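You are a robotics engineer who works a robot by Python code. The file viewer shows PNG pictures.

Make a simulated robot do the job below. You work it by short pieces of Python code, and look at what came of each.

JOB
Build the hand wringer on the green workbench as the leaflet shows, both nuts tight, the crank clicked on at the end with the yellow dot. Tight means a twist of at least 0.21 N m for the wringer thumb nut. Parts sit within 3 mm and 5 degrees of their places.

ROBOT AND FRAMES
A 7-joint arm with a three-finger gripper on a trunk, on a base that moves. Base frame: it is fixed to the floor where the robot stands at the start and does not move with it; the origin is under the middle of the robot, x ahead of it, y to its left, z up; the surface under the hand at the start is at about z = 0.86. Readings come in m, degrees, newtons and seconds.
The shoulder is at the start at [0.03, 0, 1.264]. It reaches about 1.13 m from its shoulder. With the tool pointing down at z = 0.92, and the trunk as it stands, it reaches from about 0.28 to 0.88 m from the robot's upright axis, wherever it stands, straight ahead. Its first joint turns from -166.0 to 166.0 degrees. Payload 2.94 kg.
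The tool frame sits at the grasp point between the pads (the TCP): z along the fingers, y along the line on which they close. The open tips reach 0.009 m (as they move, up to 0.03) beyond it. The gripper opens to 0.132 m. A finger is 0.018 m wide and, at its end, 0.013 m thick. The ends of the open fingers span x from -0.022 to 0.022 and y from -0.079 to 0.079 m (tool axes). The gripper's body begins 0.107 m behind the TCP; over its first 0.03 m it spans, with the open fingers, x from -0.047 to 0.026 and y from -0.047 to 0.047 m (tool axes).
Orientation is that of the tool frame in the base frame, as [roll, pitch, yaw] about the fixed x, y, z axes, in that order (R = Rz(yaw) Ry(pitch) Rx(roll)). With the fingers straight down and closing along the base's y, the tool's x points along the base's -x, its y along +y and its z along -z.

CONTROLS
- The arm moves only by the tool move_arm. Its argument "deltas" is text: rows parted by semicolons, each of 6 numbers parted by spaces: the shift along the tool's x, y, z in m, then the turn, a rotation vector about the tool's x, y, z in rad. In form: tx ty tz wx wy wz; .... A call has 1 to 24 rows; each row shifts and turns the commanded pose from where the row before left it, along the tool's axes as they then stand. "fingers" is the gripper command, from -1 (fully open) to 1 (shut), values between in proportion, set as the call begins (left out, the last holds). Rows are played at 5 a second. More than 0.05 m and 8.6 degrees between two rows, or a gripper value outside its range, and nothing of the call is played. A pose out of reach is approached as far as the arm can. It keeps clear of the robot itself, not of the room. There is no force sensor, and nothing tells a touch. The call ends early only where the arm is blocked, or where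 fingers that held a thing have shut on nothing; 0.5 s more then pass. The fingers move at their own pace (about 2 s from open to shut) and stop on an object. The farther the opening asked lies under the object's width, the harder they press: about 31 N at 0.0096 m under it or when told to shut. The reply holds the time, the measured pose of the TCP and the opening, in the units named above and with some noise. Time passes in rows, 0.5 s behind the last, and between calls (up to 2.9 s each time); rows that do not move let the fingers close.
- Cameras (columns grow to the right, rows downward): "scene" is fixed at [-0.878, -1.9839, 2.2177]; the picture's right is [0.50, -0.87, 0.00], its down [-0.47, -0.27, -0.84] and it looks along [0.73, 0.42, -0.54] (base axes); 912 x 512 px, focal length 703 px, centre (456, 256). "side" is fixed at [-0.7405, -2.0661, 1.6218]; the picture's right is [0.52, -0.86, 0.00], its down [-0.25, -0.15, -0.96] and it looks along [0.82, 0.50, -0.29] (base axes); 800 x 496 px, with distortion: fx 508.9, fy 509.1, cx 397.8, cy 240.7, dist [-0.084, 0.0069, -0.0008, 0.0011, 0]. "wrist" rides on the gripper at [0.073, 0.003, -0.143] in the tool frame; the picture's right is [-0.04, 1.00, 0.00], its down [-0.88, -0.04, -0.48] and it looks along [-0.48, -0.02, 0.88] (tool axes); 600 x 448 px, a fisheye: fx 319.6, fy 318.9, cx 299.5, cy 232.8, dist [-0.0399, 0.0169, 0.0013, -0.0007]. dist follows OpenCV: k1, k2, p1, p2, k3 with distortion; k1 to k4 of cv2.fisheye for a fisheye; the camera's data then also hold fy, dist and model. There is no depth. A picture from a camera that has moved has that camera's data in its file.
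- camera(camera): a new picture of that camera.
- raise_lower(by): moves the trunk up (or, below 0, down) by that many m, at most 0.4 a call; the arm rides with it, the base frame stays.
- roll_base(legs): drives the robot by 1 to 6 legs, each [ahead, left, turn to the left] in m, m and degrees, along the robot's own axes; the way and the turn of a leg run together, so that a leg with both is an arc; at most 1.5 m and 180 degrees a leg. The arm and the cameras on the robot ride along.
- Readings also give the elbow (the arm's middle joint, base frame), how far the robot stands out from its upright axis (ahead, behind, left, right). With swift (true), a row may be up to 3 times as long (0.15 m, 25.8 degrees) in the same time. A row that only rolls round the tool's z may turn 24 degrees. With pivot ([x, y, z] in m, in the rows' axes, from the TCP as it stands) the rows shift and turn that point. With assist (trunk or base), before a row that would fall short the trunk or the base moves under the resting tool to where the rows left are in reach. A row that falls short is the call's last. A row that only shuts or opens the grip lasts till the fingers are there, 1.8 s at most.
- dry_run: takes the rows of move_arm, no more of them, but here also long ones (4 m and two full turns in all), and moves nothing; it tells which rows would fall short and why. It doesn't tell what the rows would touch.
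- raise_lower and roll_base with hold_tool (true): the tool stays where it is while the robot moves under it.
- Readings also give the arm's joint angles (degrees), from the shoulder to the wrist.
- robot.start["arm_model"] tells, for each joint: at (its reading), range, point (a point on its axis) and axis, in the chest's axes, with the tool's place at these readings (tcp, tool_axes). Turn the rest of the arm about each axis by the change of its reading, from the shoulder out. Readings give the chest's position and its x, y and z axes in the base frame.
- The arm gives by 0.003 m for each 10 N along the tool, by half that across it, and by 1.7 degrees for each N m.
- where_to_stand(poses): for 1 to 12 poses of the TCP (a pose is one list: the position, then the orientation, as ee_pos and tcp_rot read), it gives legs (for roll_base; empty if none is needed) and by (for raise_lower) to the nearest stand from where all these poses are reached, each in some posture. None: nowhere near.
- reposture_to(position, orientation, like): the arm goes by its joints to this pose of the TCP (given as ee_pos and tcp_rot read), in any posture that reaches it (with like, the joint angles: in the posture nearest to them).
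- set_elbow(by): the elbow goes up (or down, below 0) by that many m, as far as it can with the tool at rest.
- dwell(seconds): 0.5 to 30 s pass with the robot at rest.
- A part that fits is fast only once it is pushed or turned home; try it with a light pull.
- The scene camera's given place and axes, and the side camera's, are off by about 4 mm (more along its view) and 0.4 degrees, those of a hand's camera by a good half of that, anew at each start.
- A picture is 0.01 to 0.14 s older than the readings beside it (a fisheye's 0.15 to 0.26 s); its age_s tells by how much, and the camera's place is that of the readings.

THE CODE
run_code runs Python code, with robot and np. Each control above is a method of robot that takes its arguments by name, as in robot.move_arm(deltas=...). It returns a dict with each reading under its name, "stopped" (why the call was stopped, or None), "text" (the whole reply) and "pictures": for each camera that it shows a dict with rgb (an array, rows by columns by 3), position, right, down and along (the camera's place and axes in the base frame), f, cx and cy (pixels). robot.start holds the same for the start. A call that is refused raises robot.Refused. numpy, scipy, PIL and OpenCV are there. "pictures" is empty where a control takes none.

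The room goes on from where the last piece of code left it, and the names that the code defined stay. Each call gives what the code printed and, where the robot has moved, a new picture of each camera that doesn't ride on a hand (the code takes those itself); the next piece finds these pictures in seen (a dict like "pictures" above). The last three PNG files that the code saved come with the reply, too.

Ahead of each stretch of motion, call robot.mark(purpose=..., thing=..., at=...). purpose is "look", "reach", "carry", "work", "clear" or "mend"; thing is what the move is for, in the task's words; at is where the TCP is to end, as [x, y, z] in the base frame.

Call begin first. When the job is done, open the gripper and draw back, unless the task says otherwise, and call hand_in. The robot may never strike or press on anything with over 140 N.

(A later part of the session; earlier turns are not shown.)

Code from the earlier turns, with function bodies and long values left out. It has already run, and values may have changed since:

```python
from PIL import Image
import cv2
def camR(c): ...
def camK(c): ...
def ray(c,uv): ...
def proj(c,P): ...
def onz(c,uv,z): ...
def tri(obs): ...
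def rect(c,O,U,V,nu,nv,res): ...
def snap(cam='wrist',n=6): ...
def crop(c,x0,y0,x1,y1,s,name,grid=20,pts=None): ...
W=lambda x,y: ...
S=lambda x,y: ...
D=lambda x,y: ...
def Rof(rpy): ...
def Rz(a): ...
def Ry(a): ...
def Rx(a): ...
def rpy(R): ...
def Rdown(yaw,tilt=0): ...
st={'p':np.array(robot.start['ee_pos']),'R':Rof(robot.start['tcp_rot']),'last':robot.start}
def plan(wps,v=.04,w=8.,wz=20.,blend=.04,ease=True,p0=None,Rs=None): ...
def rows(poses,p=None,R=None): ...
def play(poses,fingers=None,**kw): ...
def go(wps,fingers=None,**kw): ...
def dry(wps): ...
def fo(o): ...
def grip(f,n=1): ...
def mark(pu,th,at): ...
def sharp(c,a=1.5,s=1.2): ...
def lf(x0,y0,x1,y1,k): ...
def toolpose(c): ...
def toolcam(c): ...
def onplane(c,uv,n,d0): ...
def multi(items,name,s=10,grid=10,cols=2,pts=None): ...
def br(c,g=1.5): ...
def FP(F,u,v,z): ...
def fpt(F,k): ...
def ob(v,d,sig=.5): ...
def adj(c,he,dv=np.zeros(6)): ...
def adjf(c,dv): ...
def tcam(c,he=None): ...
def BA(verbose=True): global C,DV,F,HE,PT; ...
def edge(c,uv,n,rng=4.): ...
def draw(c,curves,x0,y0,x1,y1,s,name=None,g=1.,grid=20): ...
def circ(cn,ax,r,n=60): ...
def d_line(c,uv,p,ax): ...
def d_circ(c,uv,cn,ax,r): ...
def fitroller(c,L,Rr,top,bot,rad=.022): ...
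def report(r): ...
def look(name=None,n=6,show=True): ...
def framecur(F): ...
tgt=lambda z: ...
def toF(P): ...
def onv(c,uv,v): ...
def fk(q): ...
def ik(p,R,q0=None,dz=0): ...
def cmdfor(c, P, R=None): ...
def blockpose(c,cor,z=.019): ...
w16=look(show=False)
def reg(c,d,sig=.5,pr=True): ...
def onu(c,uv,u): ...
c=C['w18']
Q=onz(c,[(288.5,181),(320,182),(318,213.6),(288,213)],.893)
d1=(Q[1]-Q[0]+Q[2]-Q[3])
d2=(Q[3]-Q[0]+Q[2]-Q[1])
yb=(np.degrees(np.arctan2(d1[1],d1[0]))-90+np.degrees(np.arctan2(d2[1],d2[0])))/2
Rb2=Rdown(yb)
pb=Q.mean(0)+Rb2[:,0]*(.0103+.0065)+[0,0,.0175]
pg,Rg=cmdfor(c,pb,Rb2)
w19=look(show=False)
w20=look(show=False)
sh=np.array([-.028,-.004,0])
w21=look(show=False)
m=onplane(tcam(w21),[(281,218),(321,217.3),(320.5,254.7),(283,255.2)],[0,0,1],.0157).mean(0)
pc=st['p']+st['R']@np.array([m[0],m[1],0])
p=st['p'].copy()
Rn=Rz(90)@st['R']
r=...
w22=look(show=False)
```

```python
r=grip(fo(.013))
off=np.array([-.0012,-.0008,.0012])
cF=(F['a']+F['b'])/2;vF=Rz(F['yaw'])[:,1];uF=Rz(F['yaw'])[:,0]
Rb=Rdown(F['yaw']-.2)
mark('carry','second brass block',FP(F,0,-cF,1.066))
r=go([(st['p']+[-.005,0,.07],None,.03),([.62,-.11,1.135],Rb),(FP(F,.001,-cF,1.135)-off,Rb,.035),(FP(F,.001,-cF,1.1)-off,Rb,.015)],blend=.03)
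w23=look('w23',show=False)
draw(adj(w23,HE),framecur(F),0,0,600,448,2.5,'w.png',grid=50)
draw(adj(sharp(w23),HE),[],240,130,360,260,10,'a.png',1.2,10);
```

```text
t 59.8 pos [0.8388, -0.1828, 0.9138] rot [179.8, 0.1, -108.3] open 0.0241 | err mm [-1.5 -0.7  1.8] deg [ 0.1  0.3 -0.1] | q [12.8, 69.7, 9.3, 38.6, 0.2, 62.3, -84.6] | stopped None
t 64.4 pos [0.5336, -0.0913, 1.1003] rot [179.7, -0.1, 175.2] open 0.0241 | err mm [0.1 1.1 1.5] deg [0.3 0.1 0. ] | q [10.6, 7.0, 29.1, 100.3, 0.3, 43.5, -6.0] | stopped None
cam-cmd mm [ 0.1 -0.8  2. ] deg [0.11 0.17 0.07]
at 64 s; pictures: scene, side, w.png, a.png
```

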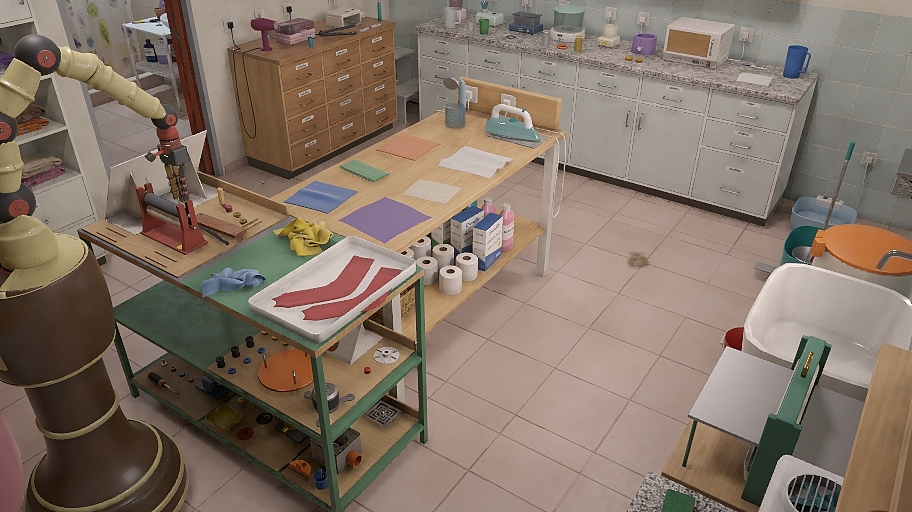

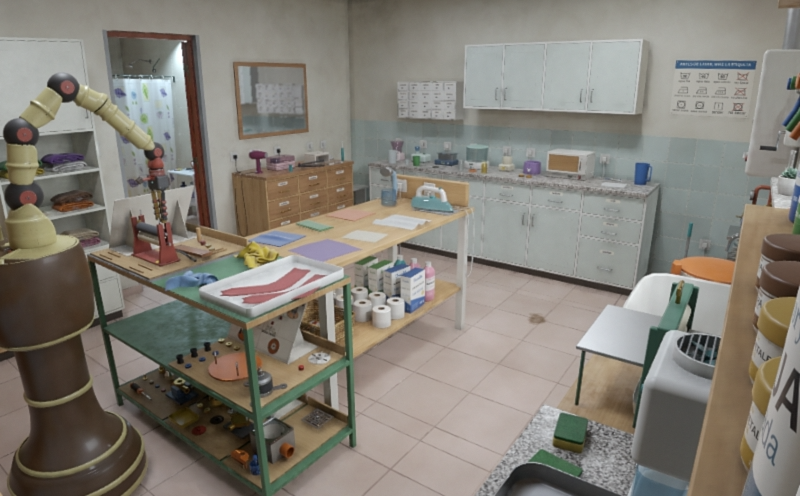

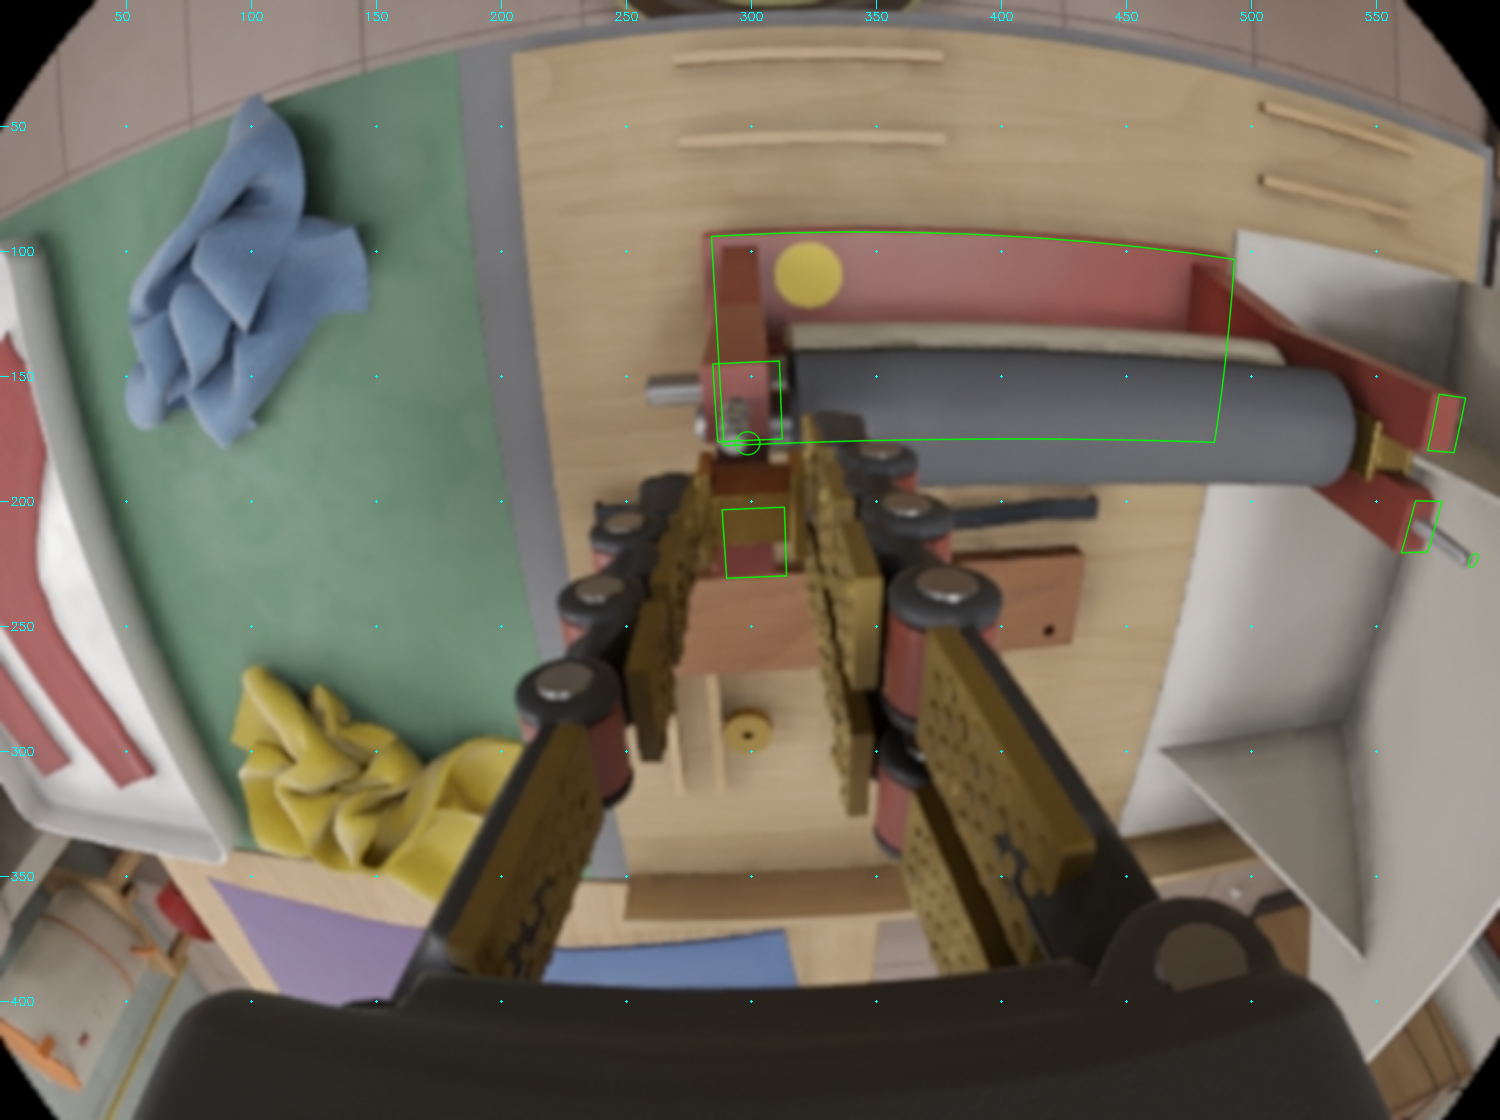

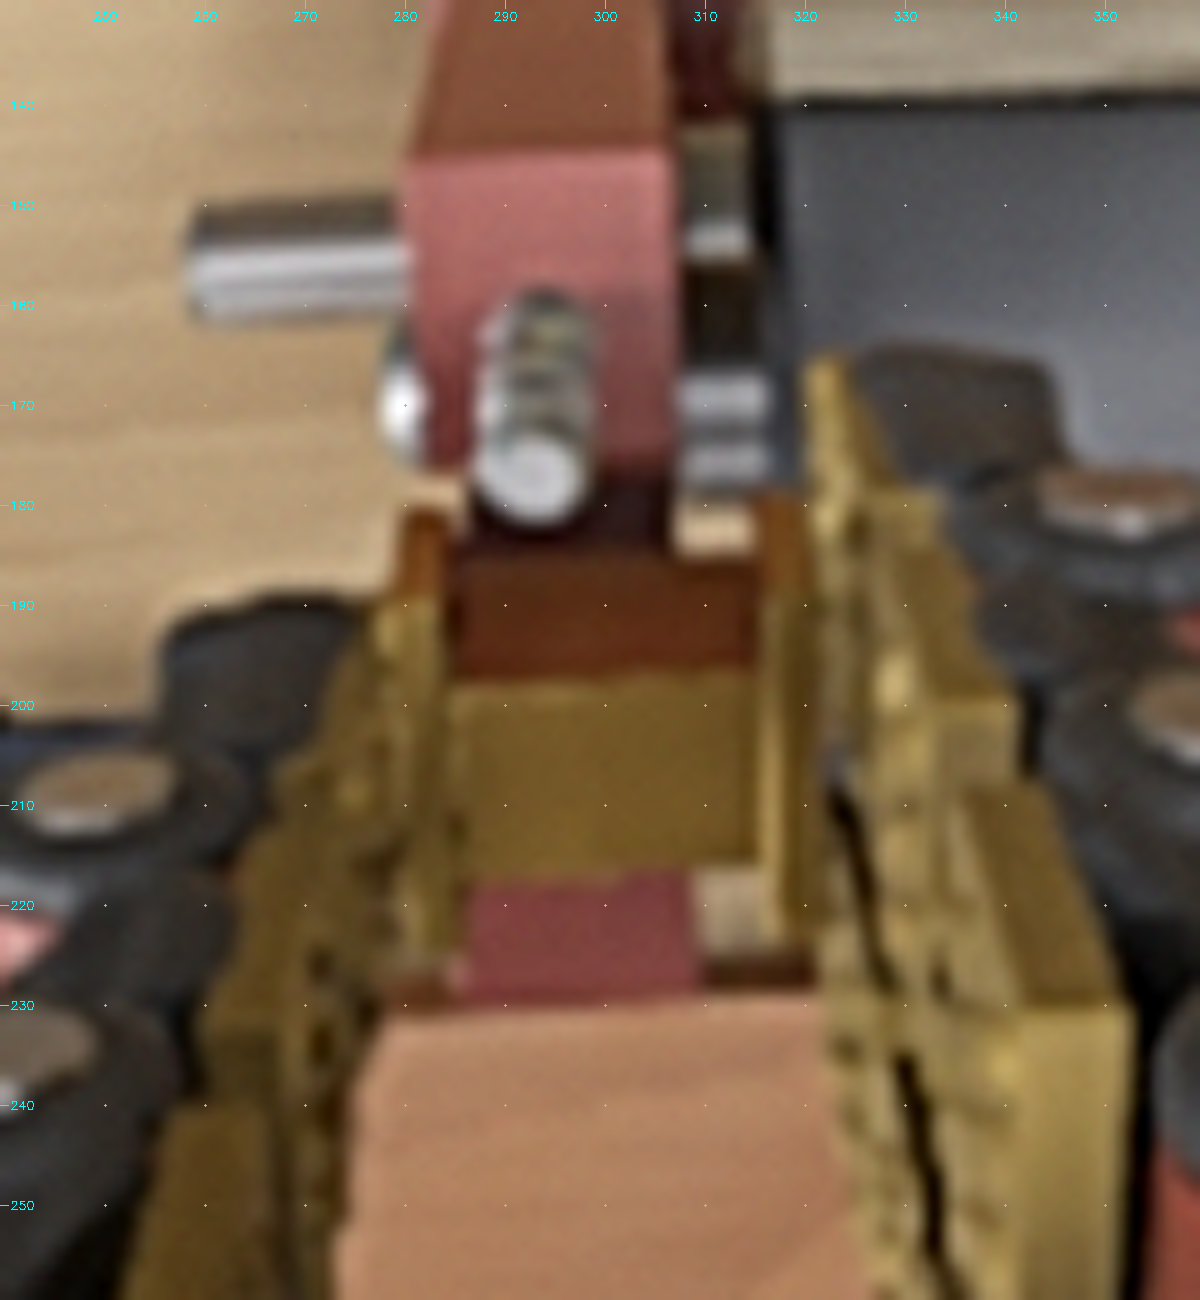

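```python
d23={'-w,-b,zt':(279.7,145.5),'-w,-a,zt':(306.7,144.3),'-m,-b,zt':(281.7,177.3),'-m,-a,zt':(307.7,176),'w,-a,zt':(309.5,228.7),'-s,-c,zs':(293,177),'s,c,zs':W(1466,560),'dot':W(808,275)}
c=reg(w23,d23)
reg(w23,{'nutA':W(748,735),'hole':W(1048,631),'barc':W(1072,644)})
m=blockpose(c,[(278,189),(280,225.3),(321.7,223.5),(321.7,187.5)],.0195)
e=toF(c['tp']+c['tR']@(m+[0,0,.018]))
p=st['p']-uF*e[0]-vF*(e[1]+cF)-[0,0,.003]
r=go([(p,None,.002)])
w24=look(show=False)
draw(adj(sharp(w24),HE),[],240,130,360,260,10,'a.png',1.2,10);
```

```text
reg [-0.04  2.87  0.59  0.07 -0.02  0.01] res [ 0.   0.1 -0.4  0.   0.2 -0.8 -0.1 -0.6  0.1  1.3  0.1  0.2  0.  -0.1  0.9  0.1] real-cmd [0.  2.1 2.6]
reg [ 0.08  1.87  0.47  0.06 -0.02  0.04] res [ 0.1  0.   0.5 -0.1  0.1  0.2] real-cmd [0.2 1.1 2.4]
block in tool [ 0.0003 -0.0001  0.0195] top in frame [ 0.0016 -0.1117  1.0819] bottom [ 0.0015 -0.1117  1.0579] c 0.11465411961514757 1.0589454894328365 rot [ 0.1837  0.1483 -0.1195]
t 65.5 pos [0.5314, -0.0945, 1.0973] rot [179.9, -0.2, 175.1] open 0.0241 | err mm [-0.3  0.8  1.5] deg [ 0.1  0.2 -0.1] | q [11.0, 6.9, 29.4, 100.5, 0.3, 43.0, -6.4] | stopped None
cam-cmd mm [-1.1 -0.8  2.4] deg [0.12 0.12 0.01]
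at 66 s; pictures: scene, side, a.png
```

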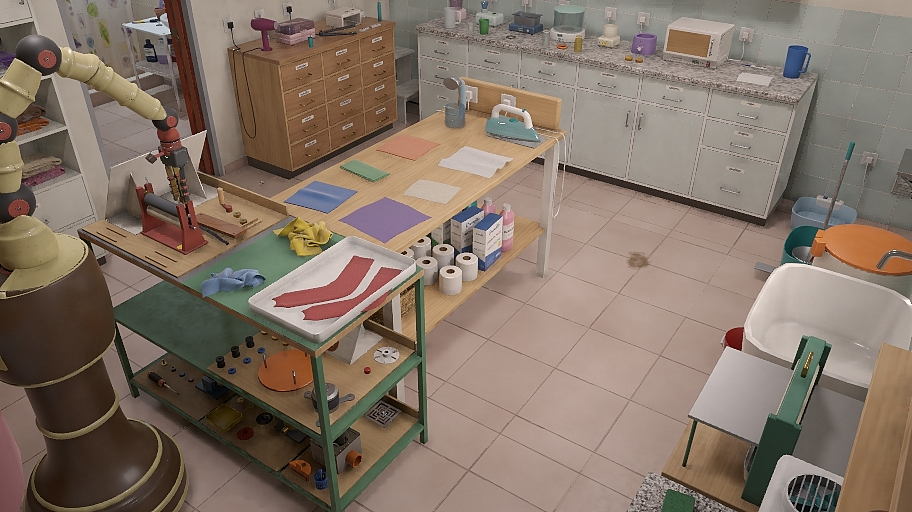

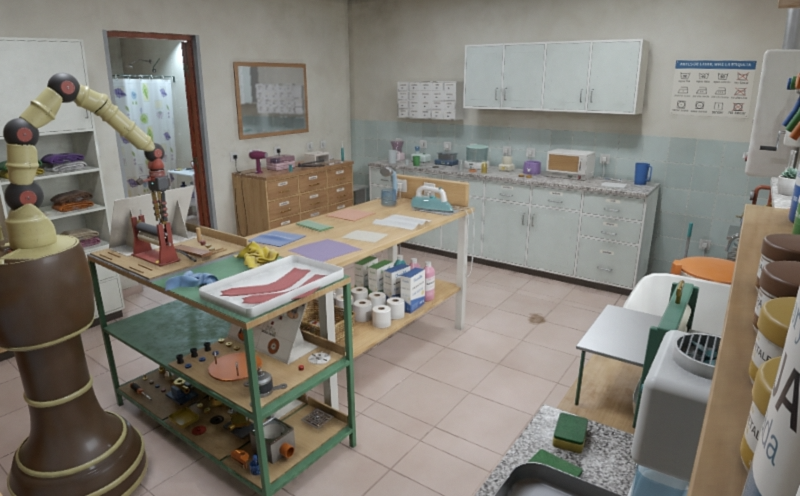

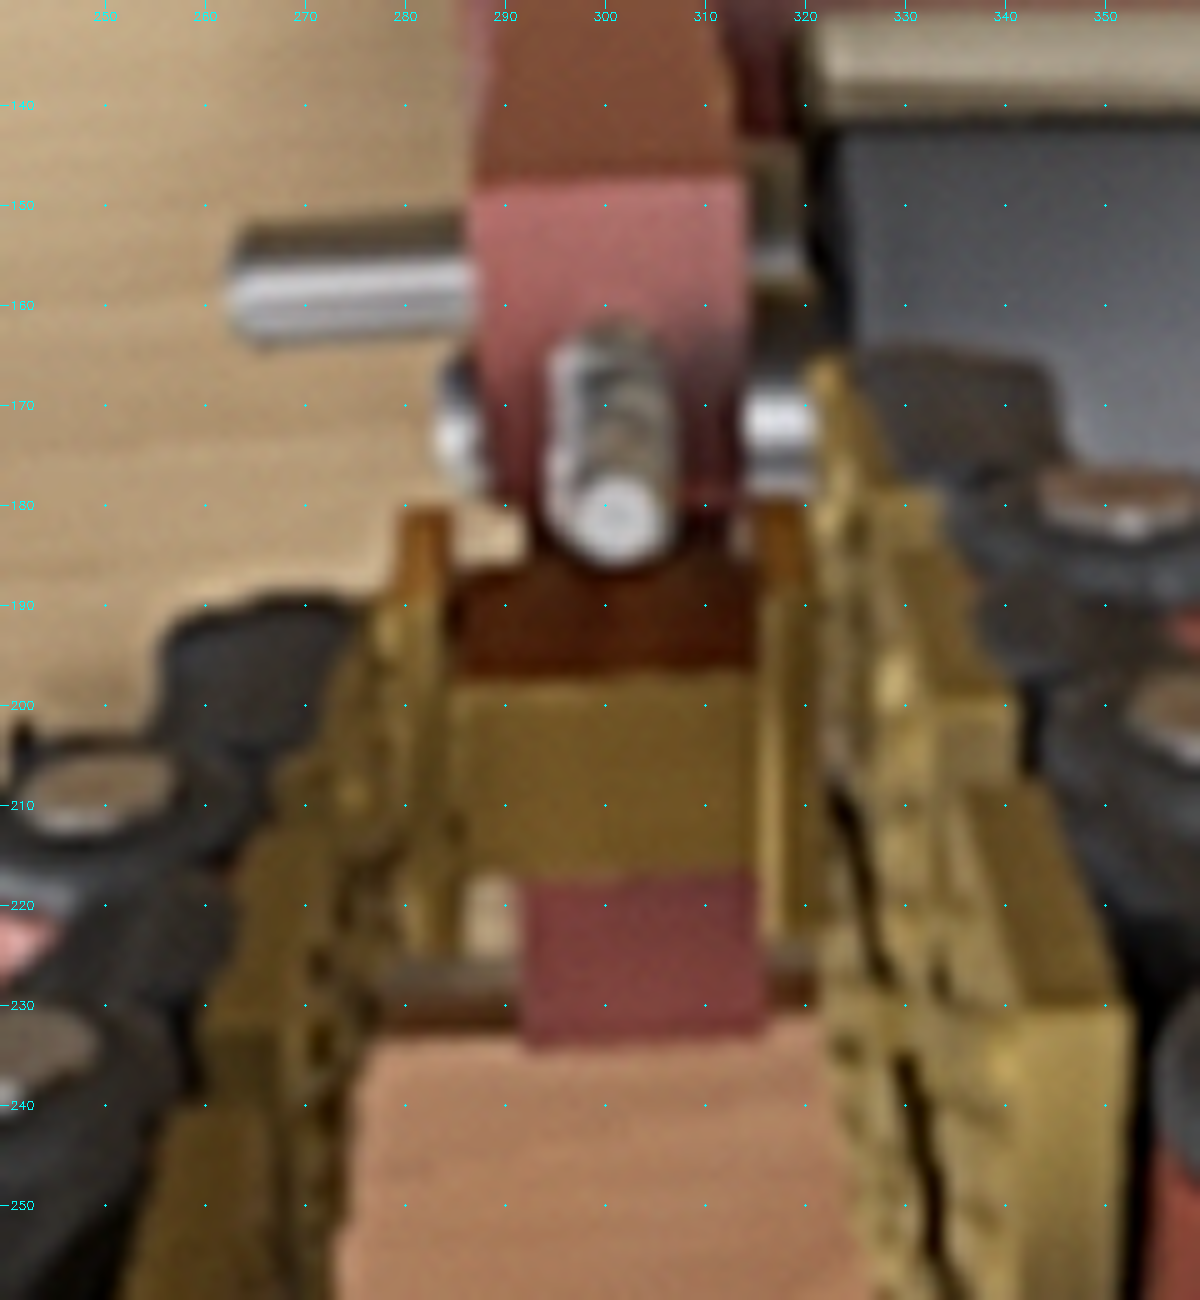

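```python
w24b=look(show=False)
for q in (w23,w24,w24b): print([np.round(edge(q,u,n,5)[0],2) for u,n in [((288,226 if q is w23 else 229),(1,0)),((313,222),(1,0)),((284,166),(1,0)),((298,146),(0,1))]])
print(st['last']['text'])
print(robot.camera(camera='wrist')['pictures']['wrist']['age_s'])
```

```text
cam-cmd mm [-1.1 -0.8  2.4] deg [0.12 0.12 0.01]
[array([284.17, 226.  ]), array([317.47, 222.  ]), array([287.26, 166.  ]), array([298.  , 144.85])]
[array([291.23, 229.  ]), array([317.7, 222. ]), array([284.3, 166. ]), array([298.  , 147.82])]
[array([291.22, 229.  ]), array([317.65, 222.  ]), array([284.31, 166.  ]), array([298.  , 147.83])]
clock: 65.5
ee_pos: [0.5314, -0.0945, 1.0973]
tcp_rot: [179.9, -0.2, 175.1]
opening: 0.0241
joint angles: [11.0, 6.9, 29.4, 100.5, 0.3, 43.0, -6.4]
elbow: [0.221, -0.0373, 1.6398]
joints allow a turn about the tool's z of: [170.0, -160.0]
trunk travel left (down, up): [-0.327, 0.213]
robot x, y, heading: [0.0024, -0.001, 0.0]
stands out: [0.591, 0.27, 0.275, 0.27]
chest position: [0.0055, -0.0001, 1.2627]
chest axes: [[1.0, 0.0, -0.0043], [0.0, 1.0, -0.0002], [0.0043, 0.0002, 1.0]]
0.178
at 66 s; pictures: none, as the robot has not moved
```

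```python
p=st['p']+vF*.0004
r=go([(p-[0,0,.001],None,.002),(p-[0,0,.009],None,.003)],blend=0)
w25=look(show=False)
draw(adj(sharp(w25),HE),[],240,130,360,260,10,'a.png',1.2,10);
```

```text
t 66.7 pos [0.5318, -0.0952, 1.0944] rot [179.8, 0.1, 175.2] open 0.0241 | err mm [ 0.1 -0.3  7.6] deg [ 0.2 -0.1  0. ] | q [11.0, 7.5, 29.6, 100.2, 0.4, 42.6, -6.5] | stopped None
cam-cmd mm [ 0.1 -2.   7.1] deg [ 0.13 -0.    0.09]
at 67 s; pictures: scene, side, a.png
```

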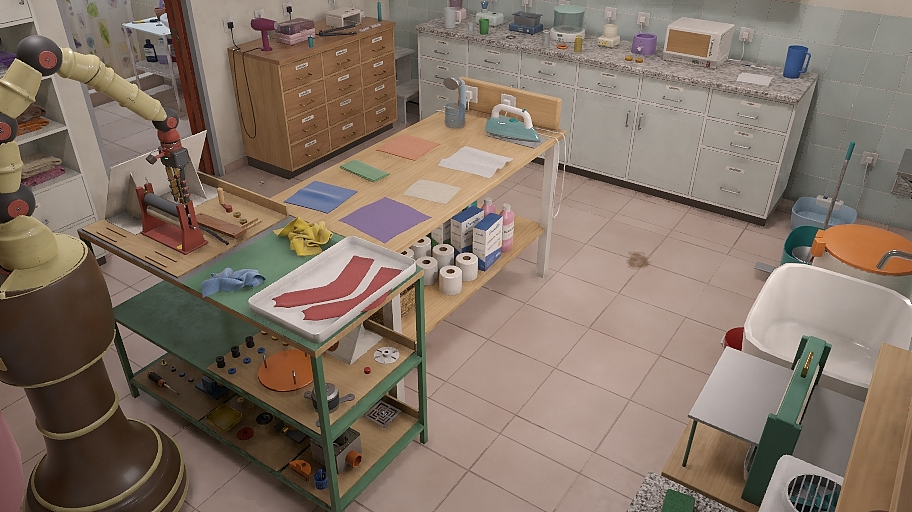

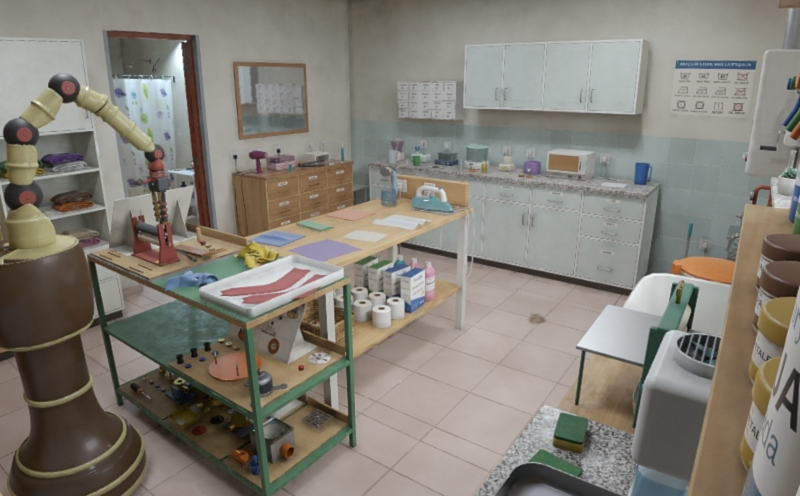

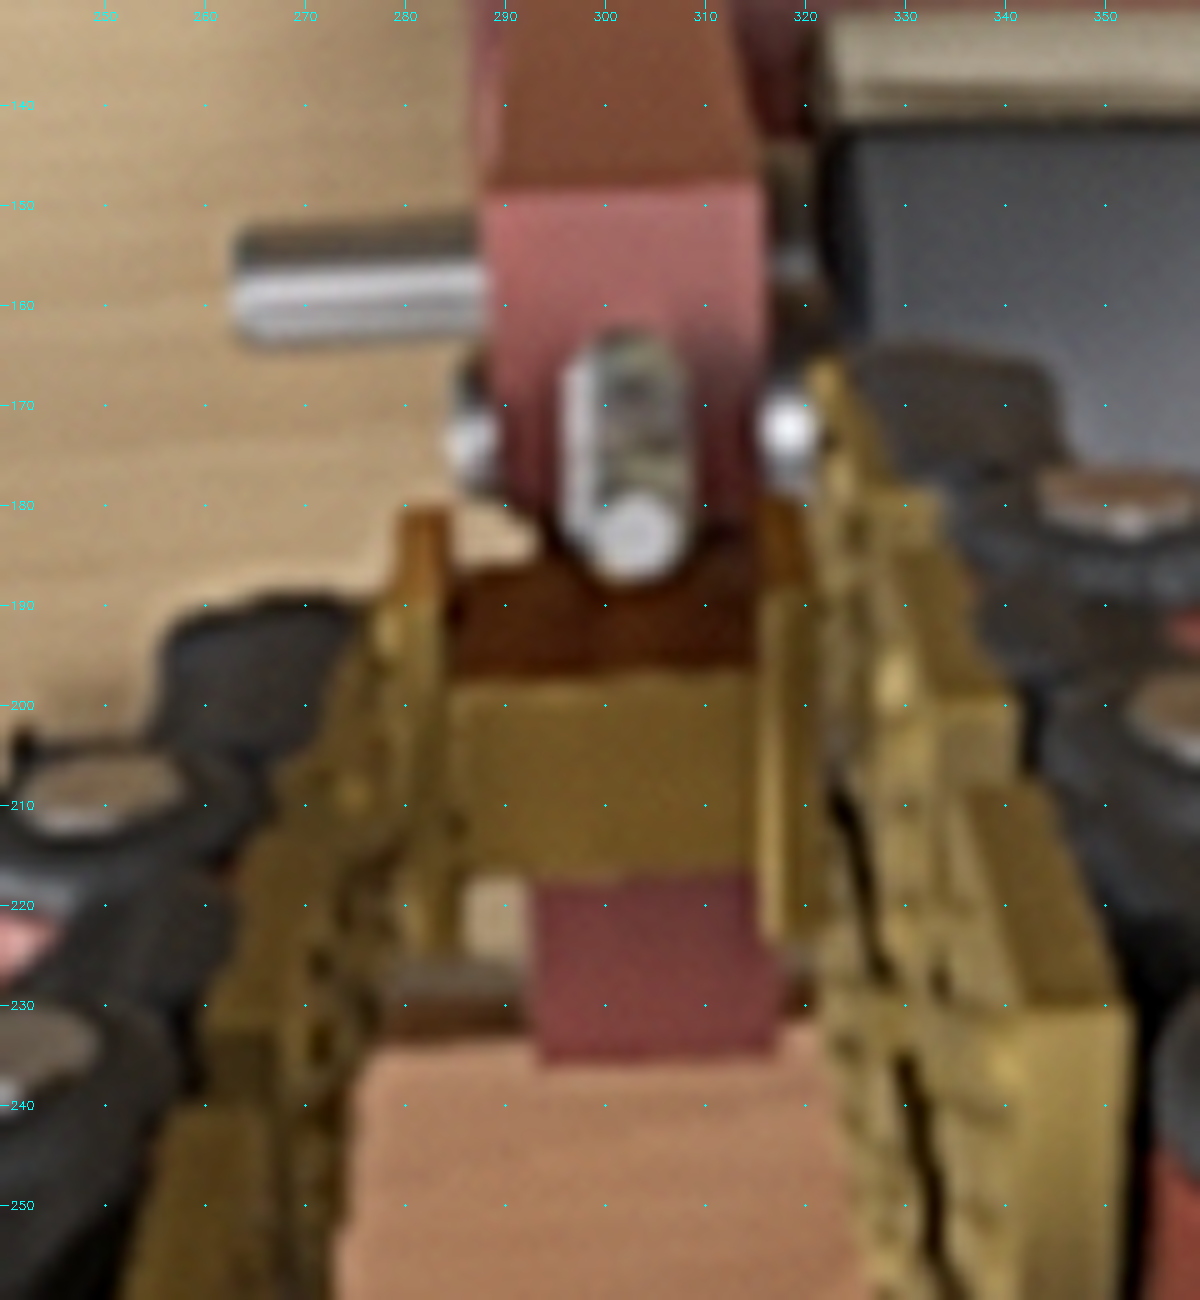

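```python
p=st['p'].copy()
mark('mend','second brass block',p+vF*.0018+[0,0,.003])
r=go([(p+[0,0,.005]+vF*.0005,None,.003),(p+[0,0,.005]+vF*.0018,None,.001),(p+[0,0,.002]+vF*.0018,None,.002)],blend=0)
w26=look(show=False)
draw(adj(sharp(w26),HE),[],240,130,360,260,10,'a.png',1.2,10);
```

```text
t 68.0 pos [0.5319, -0.0952, 1.0951] rot [179.9, 0.4, 175.2] open 0.0241 | err mm [ 0.  -2.1  6.3] deg [ 0.1 -0.4  0. ] | q [10.9, 7.1, 29.7, 100.5, 0.3, 42.2, -6.2] | stopped None
cam-cmd mm [ 0.8 -2.2  6.3] deg [ 0.14 -0.26 -0.07]
at 68 s; pictures: scene, side, a.png
```

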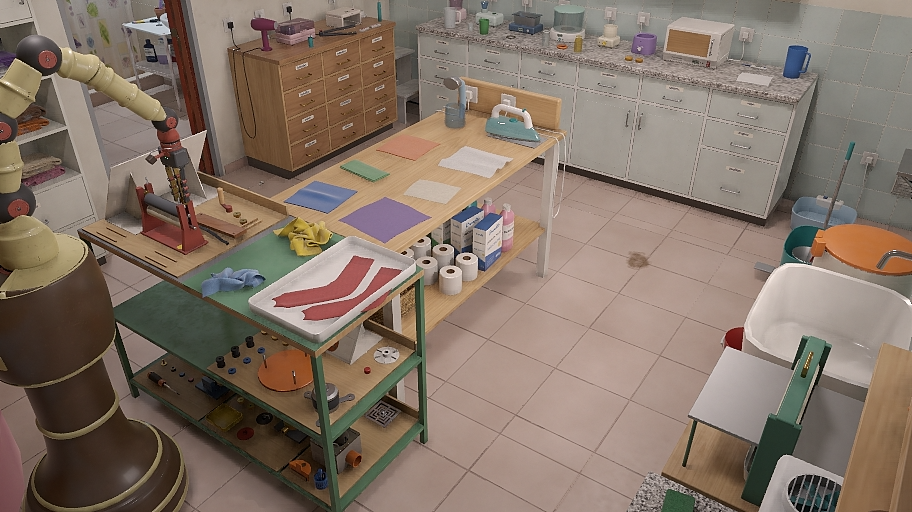

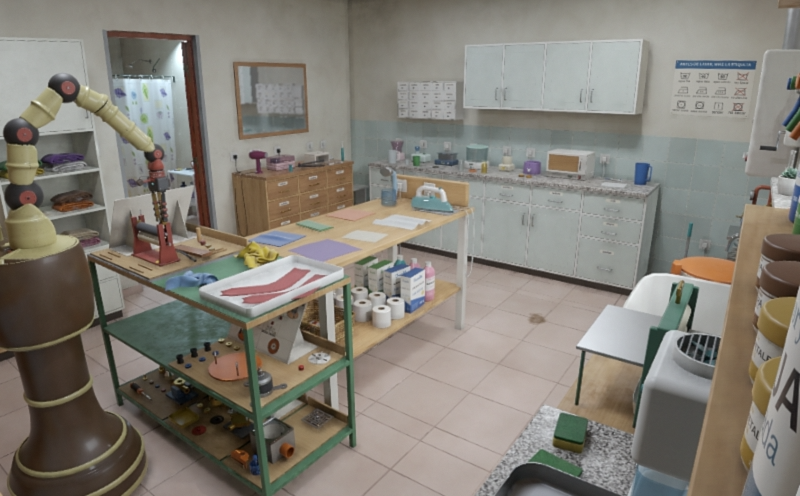

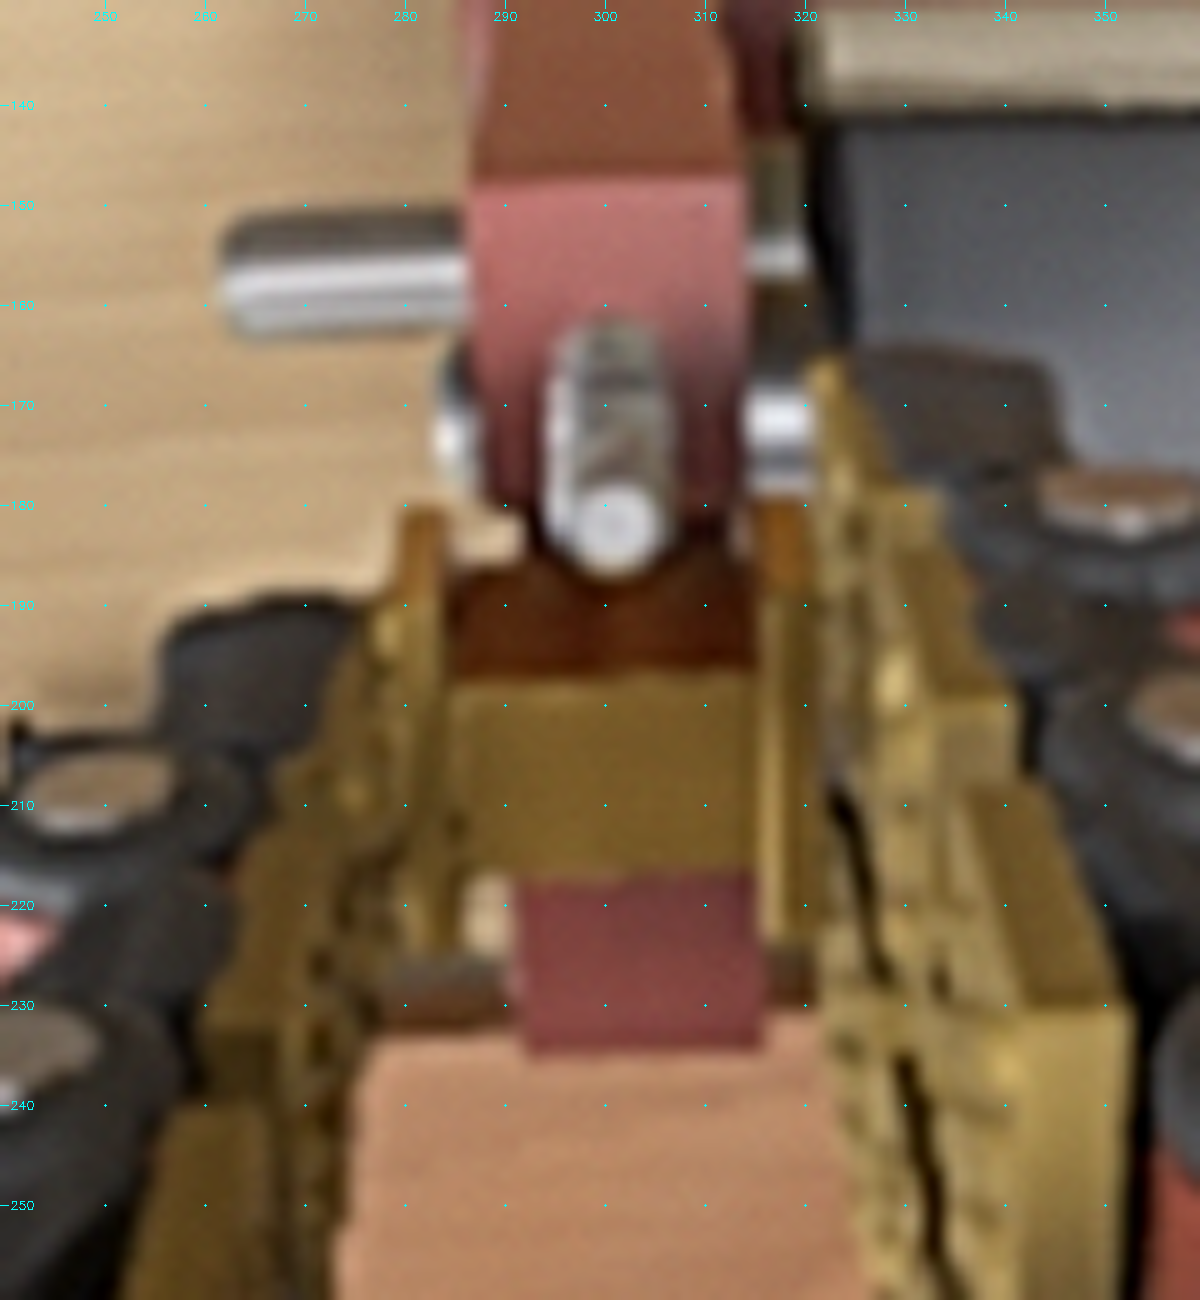

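```python
c=reg(w26,{'-w,-b,zt':(285.7,147.8),'-w,-a,zt':(314,146.7),'-m,-b,zt':(287.7,181),'w,-a,zt':(316,234.3),'w,-b,zt':(291.7,235.3),'-s,-c,zs':(300.7,182)})
blockpose(c,[(278,189),(280,225.3),(321.7,223.5),(321.7,187.5)],.0195)
c=reg(w16,{'-w,a,zt':(282.7,160.7),'-w,b,zt':(314.5,159.5),'-m,a,zt':(285.3,197),'-m,b,zt':(315.7,196),'w,a,zt':(289.3,257),'w,b,zt':(316.5,255.8),'s,c,zs':(302.5,269)})
blockpose(c,[(276,200.3),(279,239),(323.5,237.3),(323,198.7)],.006)
for q,rw in ((w26,(160,176,182,184,220,231)),(w16,(170,192,234))):
    for v in rw: print(v,q['rgb'][v,279:322,0])
```

```text
reg [-0.01  0.96 -0.15  0.01 -0.01  0.01] res [ 0.2  0.4 -0.6  0.2  0.3 -1.   0.2  0.2  0.   0.2  0.  -0.2] real-cmd [ 0.8 -1.2  6.2]
block in tool [ 0.0003 -0.0001  0.0195] top in frame [ 0.0013 -0.1157  1.0755] bottom [ 0.0014 -0.1156  1.0515] c 0.11465411961514757 1.0589454894328365 rot [ 0.1503 -0.2754 -0.2648]
reg [ 2.08  0.21 -0.22  0.   -0.02  0.01] res [ 0.4  0.3 -0.2  0.3  0.1 -0.2 -0.4 -0.4  0.2  0.2  0.1  0.5 -0.1 -0.4] real-cmd [-0.4 -1.1  1.2]
block in tool [-0.0009 -0.0001  0.006 ] top in frame [0.0013 0.1143 1.0655] bottom [0.0012 0.1142 1.0415] c 0.11465411961514757 1.0589454894328365 rot [-0.0803  0.1081  0.0574]
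160 [142 142 141 140 140 141 143 144 142 141 142 142 143 141 140 139 139 138 139 140 138 136 136 136 137 136 134 131 129 127 126 125 125 123 116  98  74  59  55
  55  54  53  46]
176 [158 158 156 156 158 160 151 134 113  89  76  78  78  76  76  99 126 132 122 112 104  98  94  93  94  94  93  85  73  64  61  62  63  61  62  72  88  98 102
 103 104 108 111]
182 [144 126 116 116 117 125 137 145 147 145 142 134 114  80  54  78 112 126 136 148 156 157 158 159 157 145 118  89  66  49  42  40  41  52  72  84  85  91  99
 102 102 103 110]
184 [142 124 117 116 114 117 130 143 150 153 152 142 120  84  54  54  70  87 109 133 149 155 157 155 147 129 101  74  54  43  41  41  42  52  71  84  86  92  99
 102 101  99 104]
220 [ 89 100 103  96  88  83  87 107 128 140 143 134 119 108 106 105 105 104 103 102 102 100  98  98  97  97  96  96  96  95  95  94  93  91  90  91 103 120 122
 104  91  89  87]
231 [ 76  78  78  78  78  78  79  78  79  81  83  89  98 106 112 114 114 114 114 114 114 113 112 112 112 112 112 111 110 110 110 108 108 106 106 105 105 110 114
 118 119 120 124]
170 [ 48  50  52  60  81 102 114 116 116 116 116 116 117 117 118 117 118 118 118 119 119 120 120 121 121 121 121 120 122 121 121 120 120 119 117 112 112 112 107
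  97  93  87  80]
192 [74 74 72 65 57 55 65 77 85 88 89 90 89 90 90 90 91 92 91 90 89 89 89 88 88 88 87 86 86 85 84 81 79 79 78 74 67 58 58 66 69 70 71]
234 [ 95  88  82  80  77  80  96 115 116  98  80  75  75  74  73  71  71  68  66  63  60  56  54  53  51  51  50  50  49  48  47  47  47  47  46  46  67 100 122
 120 104  90  84]
at 68 s; pictures: none, as the robot has not moved
```

```python
p=st['p'].copy()
r=go([(p+[0,0,.002]+vF*.0011-uF*.0005,None,.0012)],blend=0)
w27=look(show=False)
draw(adj(sharp(w27),HE),[],240,130,360,260,10,'a.png',1.2,10);
```

```text
t 68.8 pos [0.5303, -0.0923, 1.0913] rot [179.9, -0.1, 175.2] open 0.0241 | err mm [-1.2 -0.4  0.5] deg [0.1 0.1 0. ] | q [10.7, 7.1, 29.8, 100.7, 0.2, 42.2, -6.1] | stopped None
cam-cmd mm [-1.4 -1.7 -0.1] deg [0.12 0.11 0.02]
at 69 s; pictures: scene, side, a.png
```

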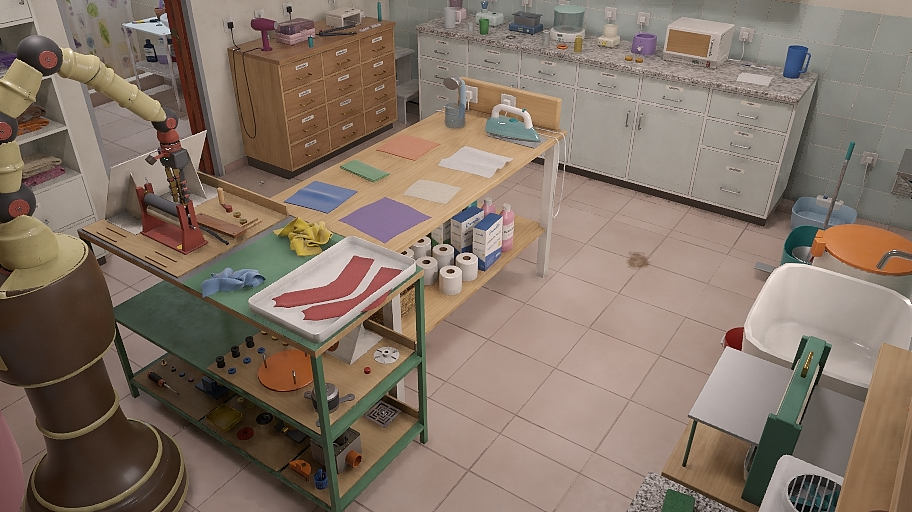

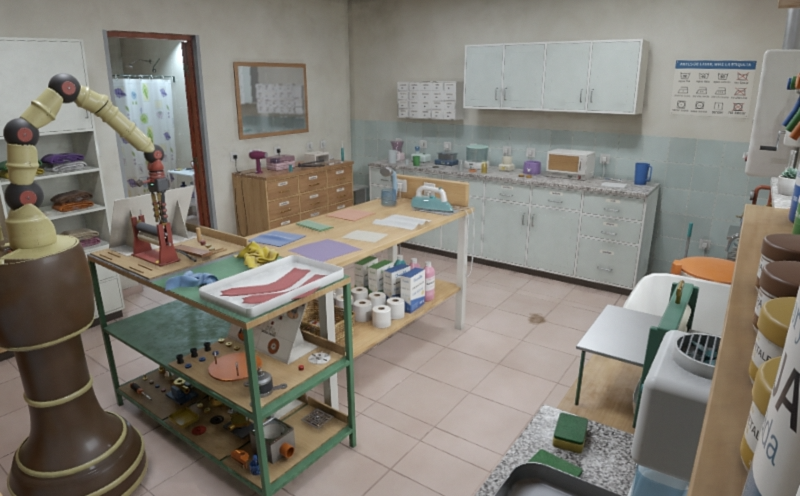

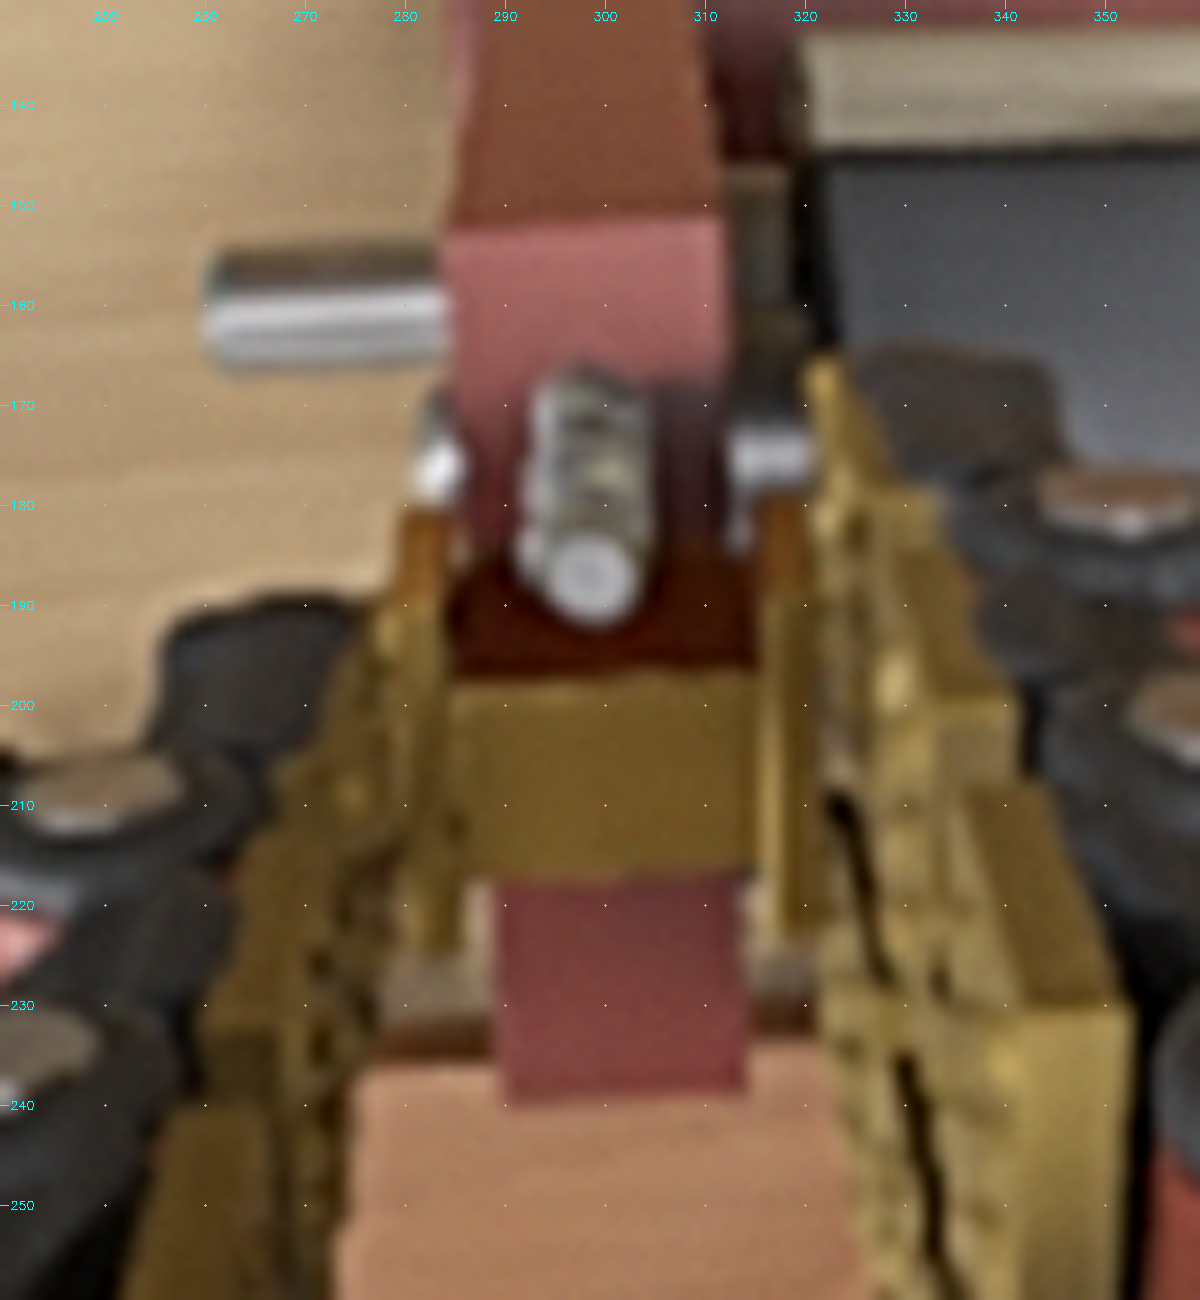

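```python
p=st['p'].copy();p[2]=1.0655
mark('carry','second brass block',p)
r=go([(p,None,.008)])
mark('clear','second brass block',p+[0,0,.07])
r=grip(fo(.034))
w28=look(show=False)
draw(adj(sharp(w28),HE),[],240,140,360,290,8,'a.png',1.3,10);
ob('w23',d23);ob('w23',{'nutA':W(748,735),'hole':W(1048,631),'barc':W(1072,644)})
BA(False)
ims=[]
for v in ('w4','w10','w11','w13','w23'):
    im=rect(br(sharp(C[v]),1.2),[.68,.12,.88],[0,-1,0],[-1,0,0],1320,400,.00025)[60:].copy()
    for yy in np.arange(.1,-.21,-.02):
        for xx in np.arange(.6,.67,.02): cv2.circle(im,(int(round((.12-yy)/.00025)),int(round((.68-xx)/.00025))-60),1,(0,255,255),-1)
    ims.append(im)
Image.fromarray(np.vstack(ims)).save('b.png')
```

```text
t 70.1 pos [0.5307, -0.0934, 1.0673] rot [180.0, -0.1, 175.2] open 0.0241 | err mm [-0.8 -1.5  1.8] deg [0.  0.1 0. ] | q [10.6, 8.8, 31.1, 100.4, 0.1, 39.6, -5.9] | stopped None
t 70.9 pos [0.5318, -0.0911, 1.0662] rot [180.0, -0.2, 175.2] open 0.0341 | err mm [0.3 0.8 0.7] deg [0.  0.2 0. ] | q [10.6, 8.9, 31.1, 100.4, 0.1, 39.5, -5.9] | stopped None
cam-cmd mm [ 0.4 -0.8  1.9] deg [-0.08  0.23  0.05]
{'cx': (0.541, 0.45), 'cy': (0.0207, 0.44), 'yaw': (-4.5906, 0.09), 'zt': (1.059, 1.57), 'a': (0.1071, 0.24), 'b': (0.1228, 0.28), 'w': (0.0286, 0.1), 'm': (0.0089, 0.12), 's': (0.0175, 0.17), 'zs': (1.0868, 1.56), 'bl': (0.1302, 0.55), 'bw': (0.0498, 0.41), 'zb': (0.8852, 1.92)}
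HE [-1.0238  0.5638  0.7151  0.2876 -0.1365  0.0012] [0.4642 0.4573 1.5582 0.0537 0.0595 0.0795]
  resid w6 bw,-bl,zb [-0.0058 -1.7235]
  resid w7 m,-a,zt [-1.0779  0.6812]
  resid w7 m,-b,zt [-1.6363 -0.0022]
  resid w7 -s,-c,zs [ 1.4183 -0.1024]
  resid w11 bw,-bl,zb [-0.7038  1.1901]
  resid w23 w,-a,zt [0.2003 1.1596]
at 71 s; pictures: scene, side, a.png, b.png
```

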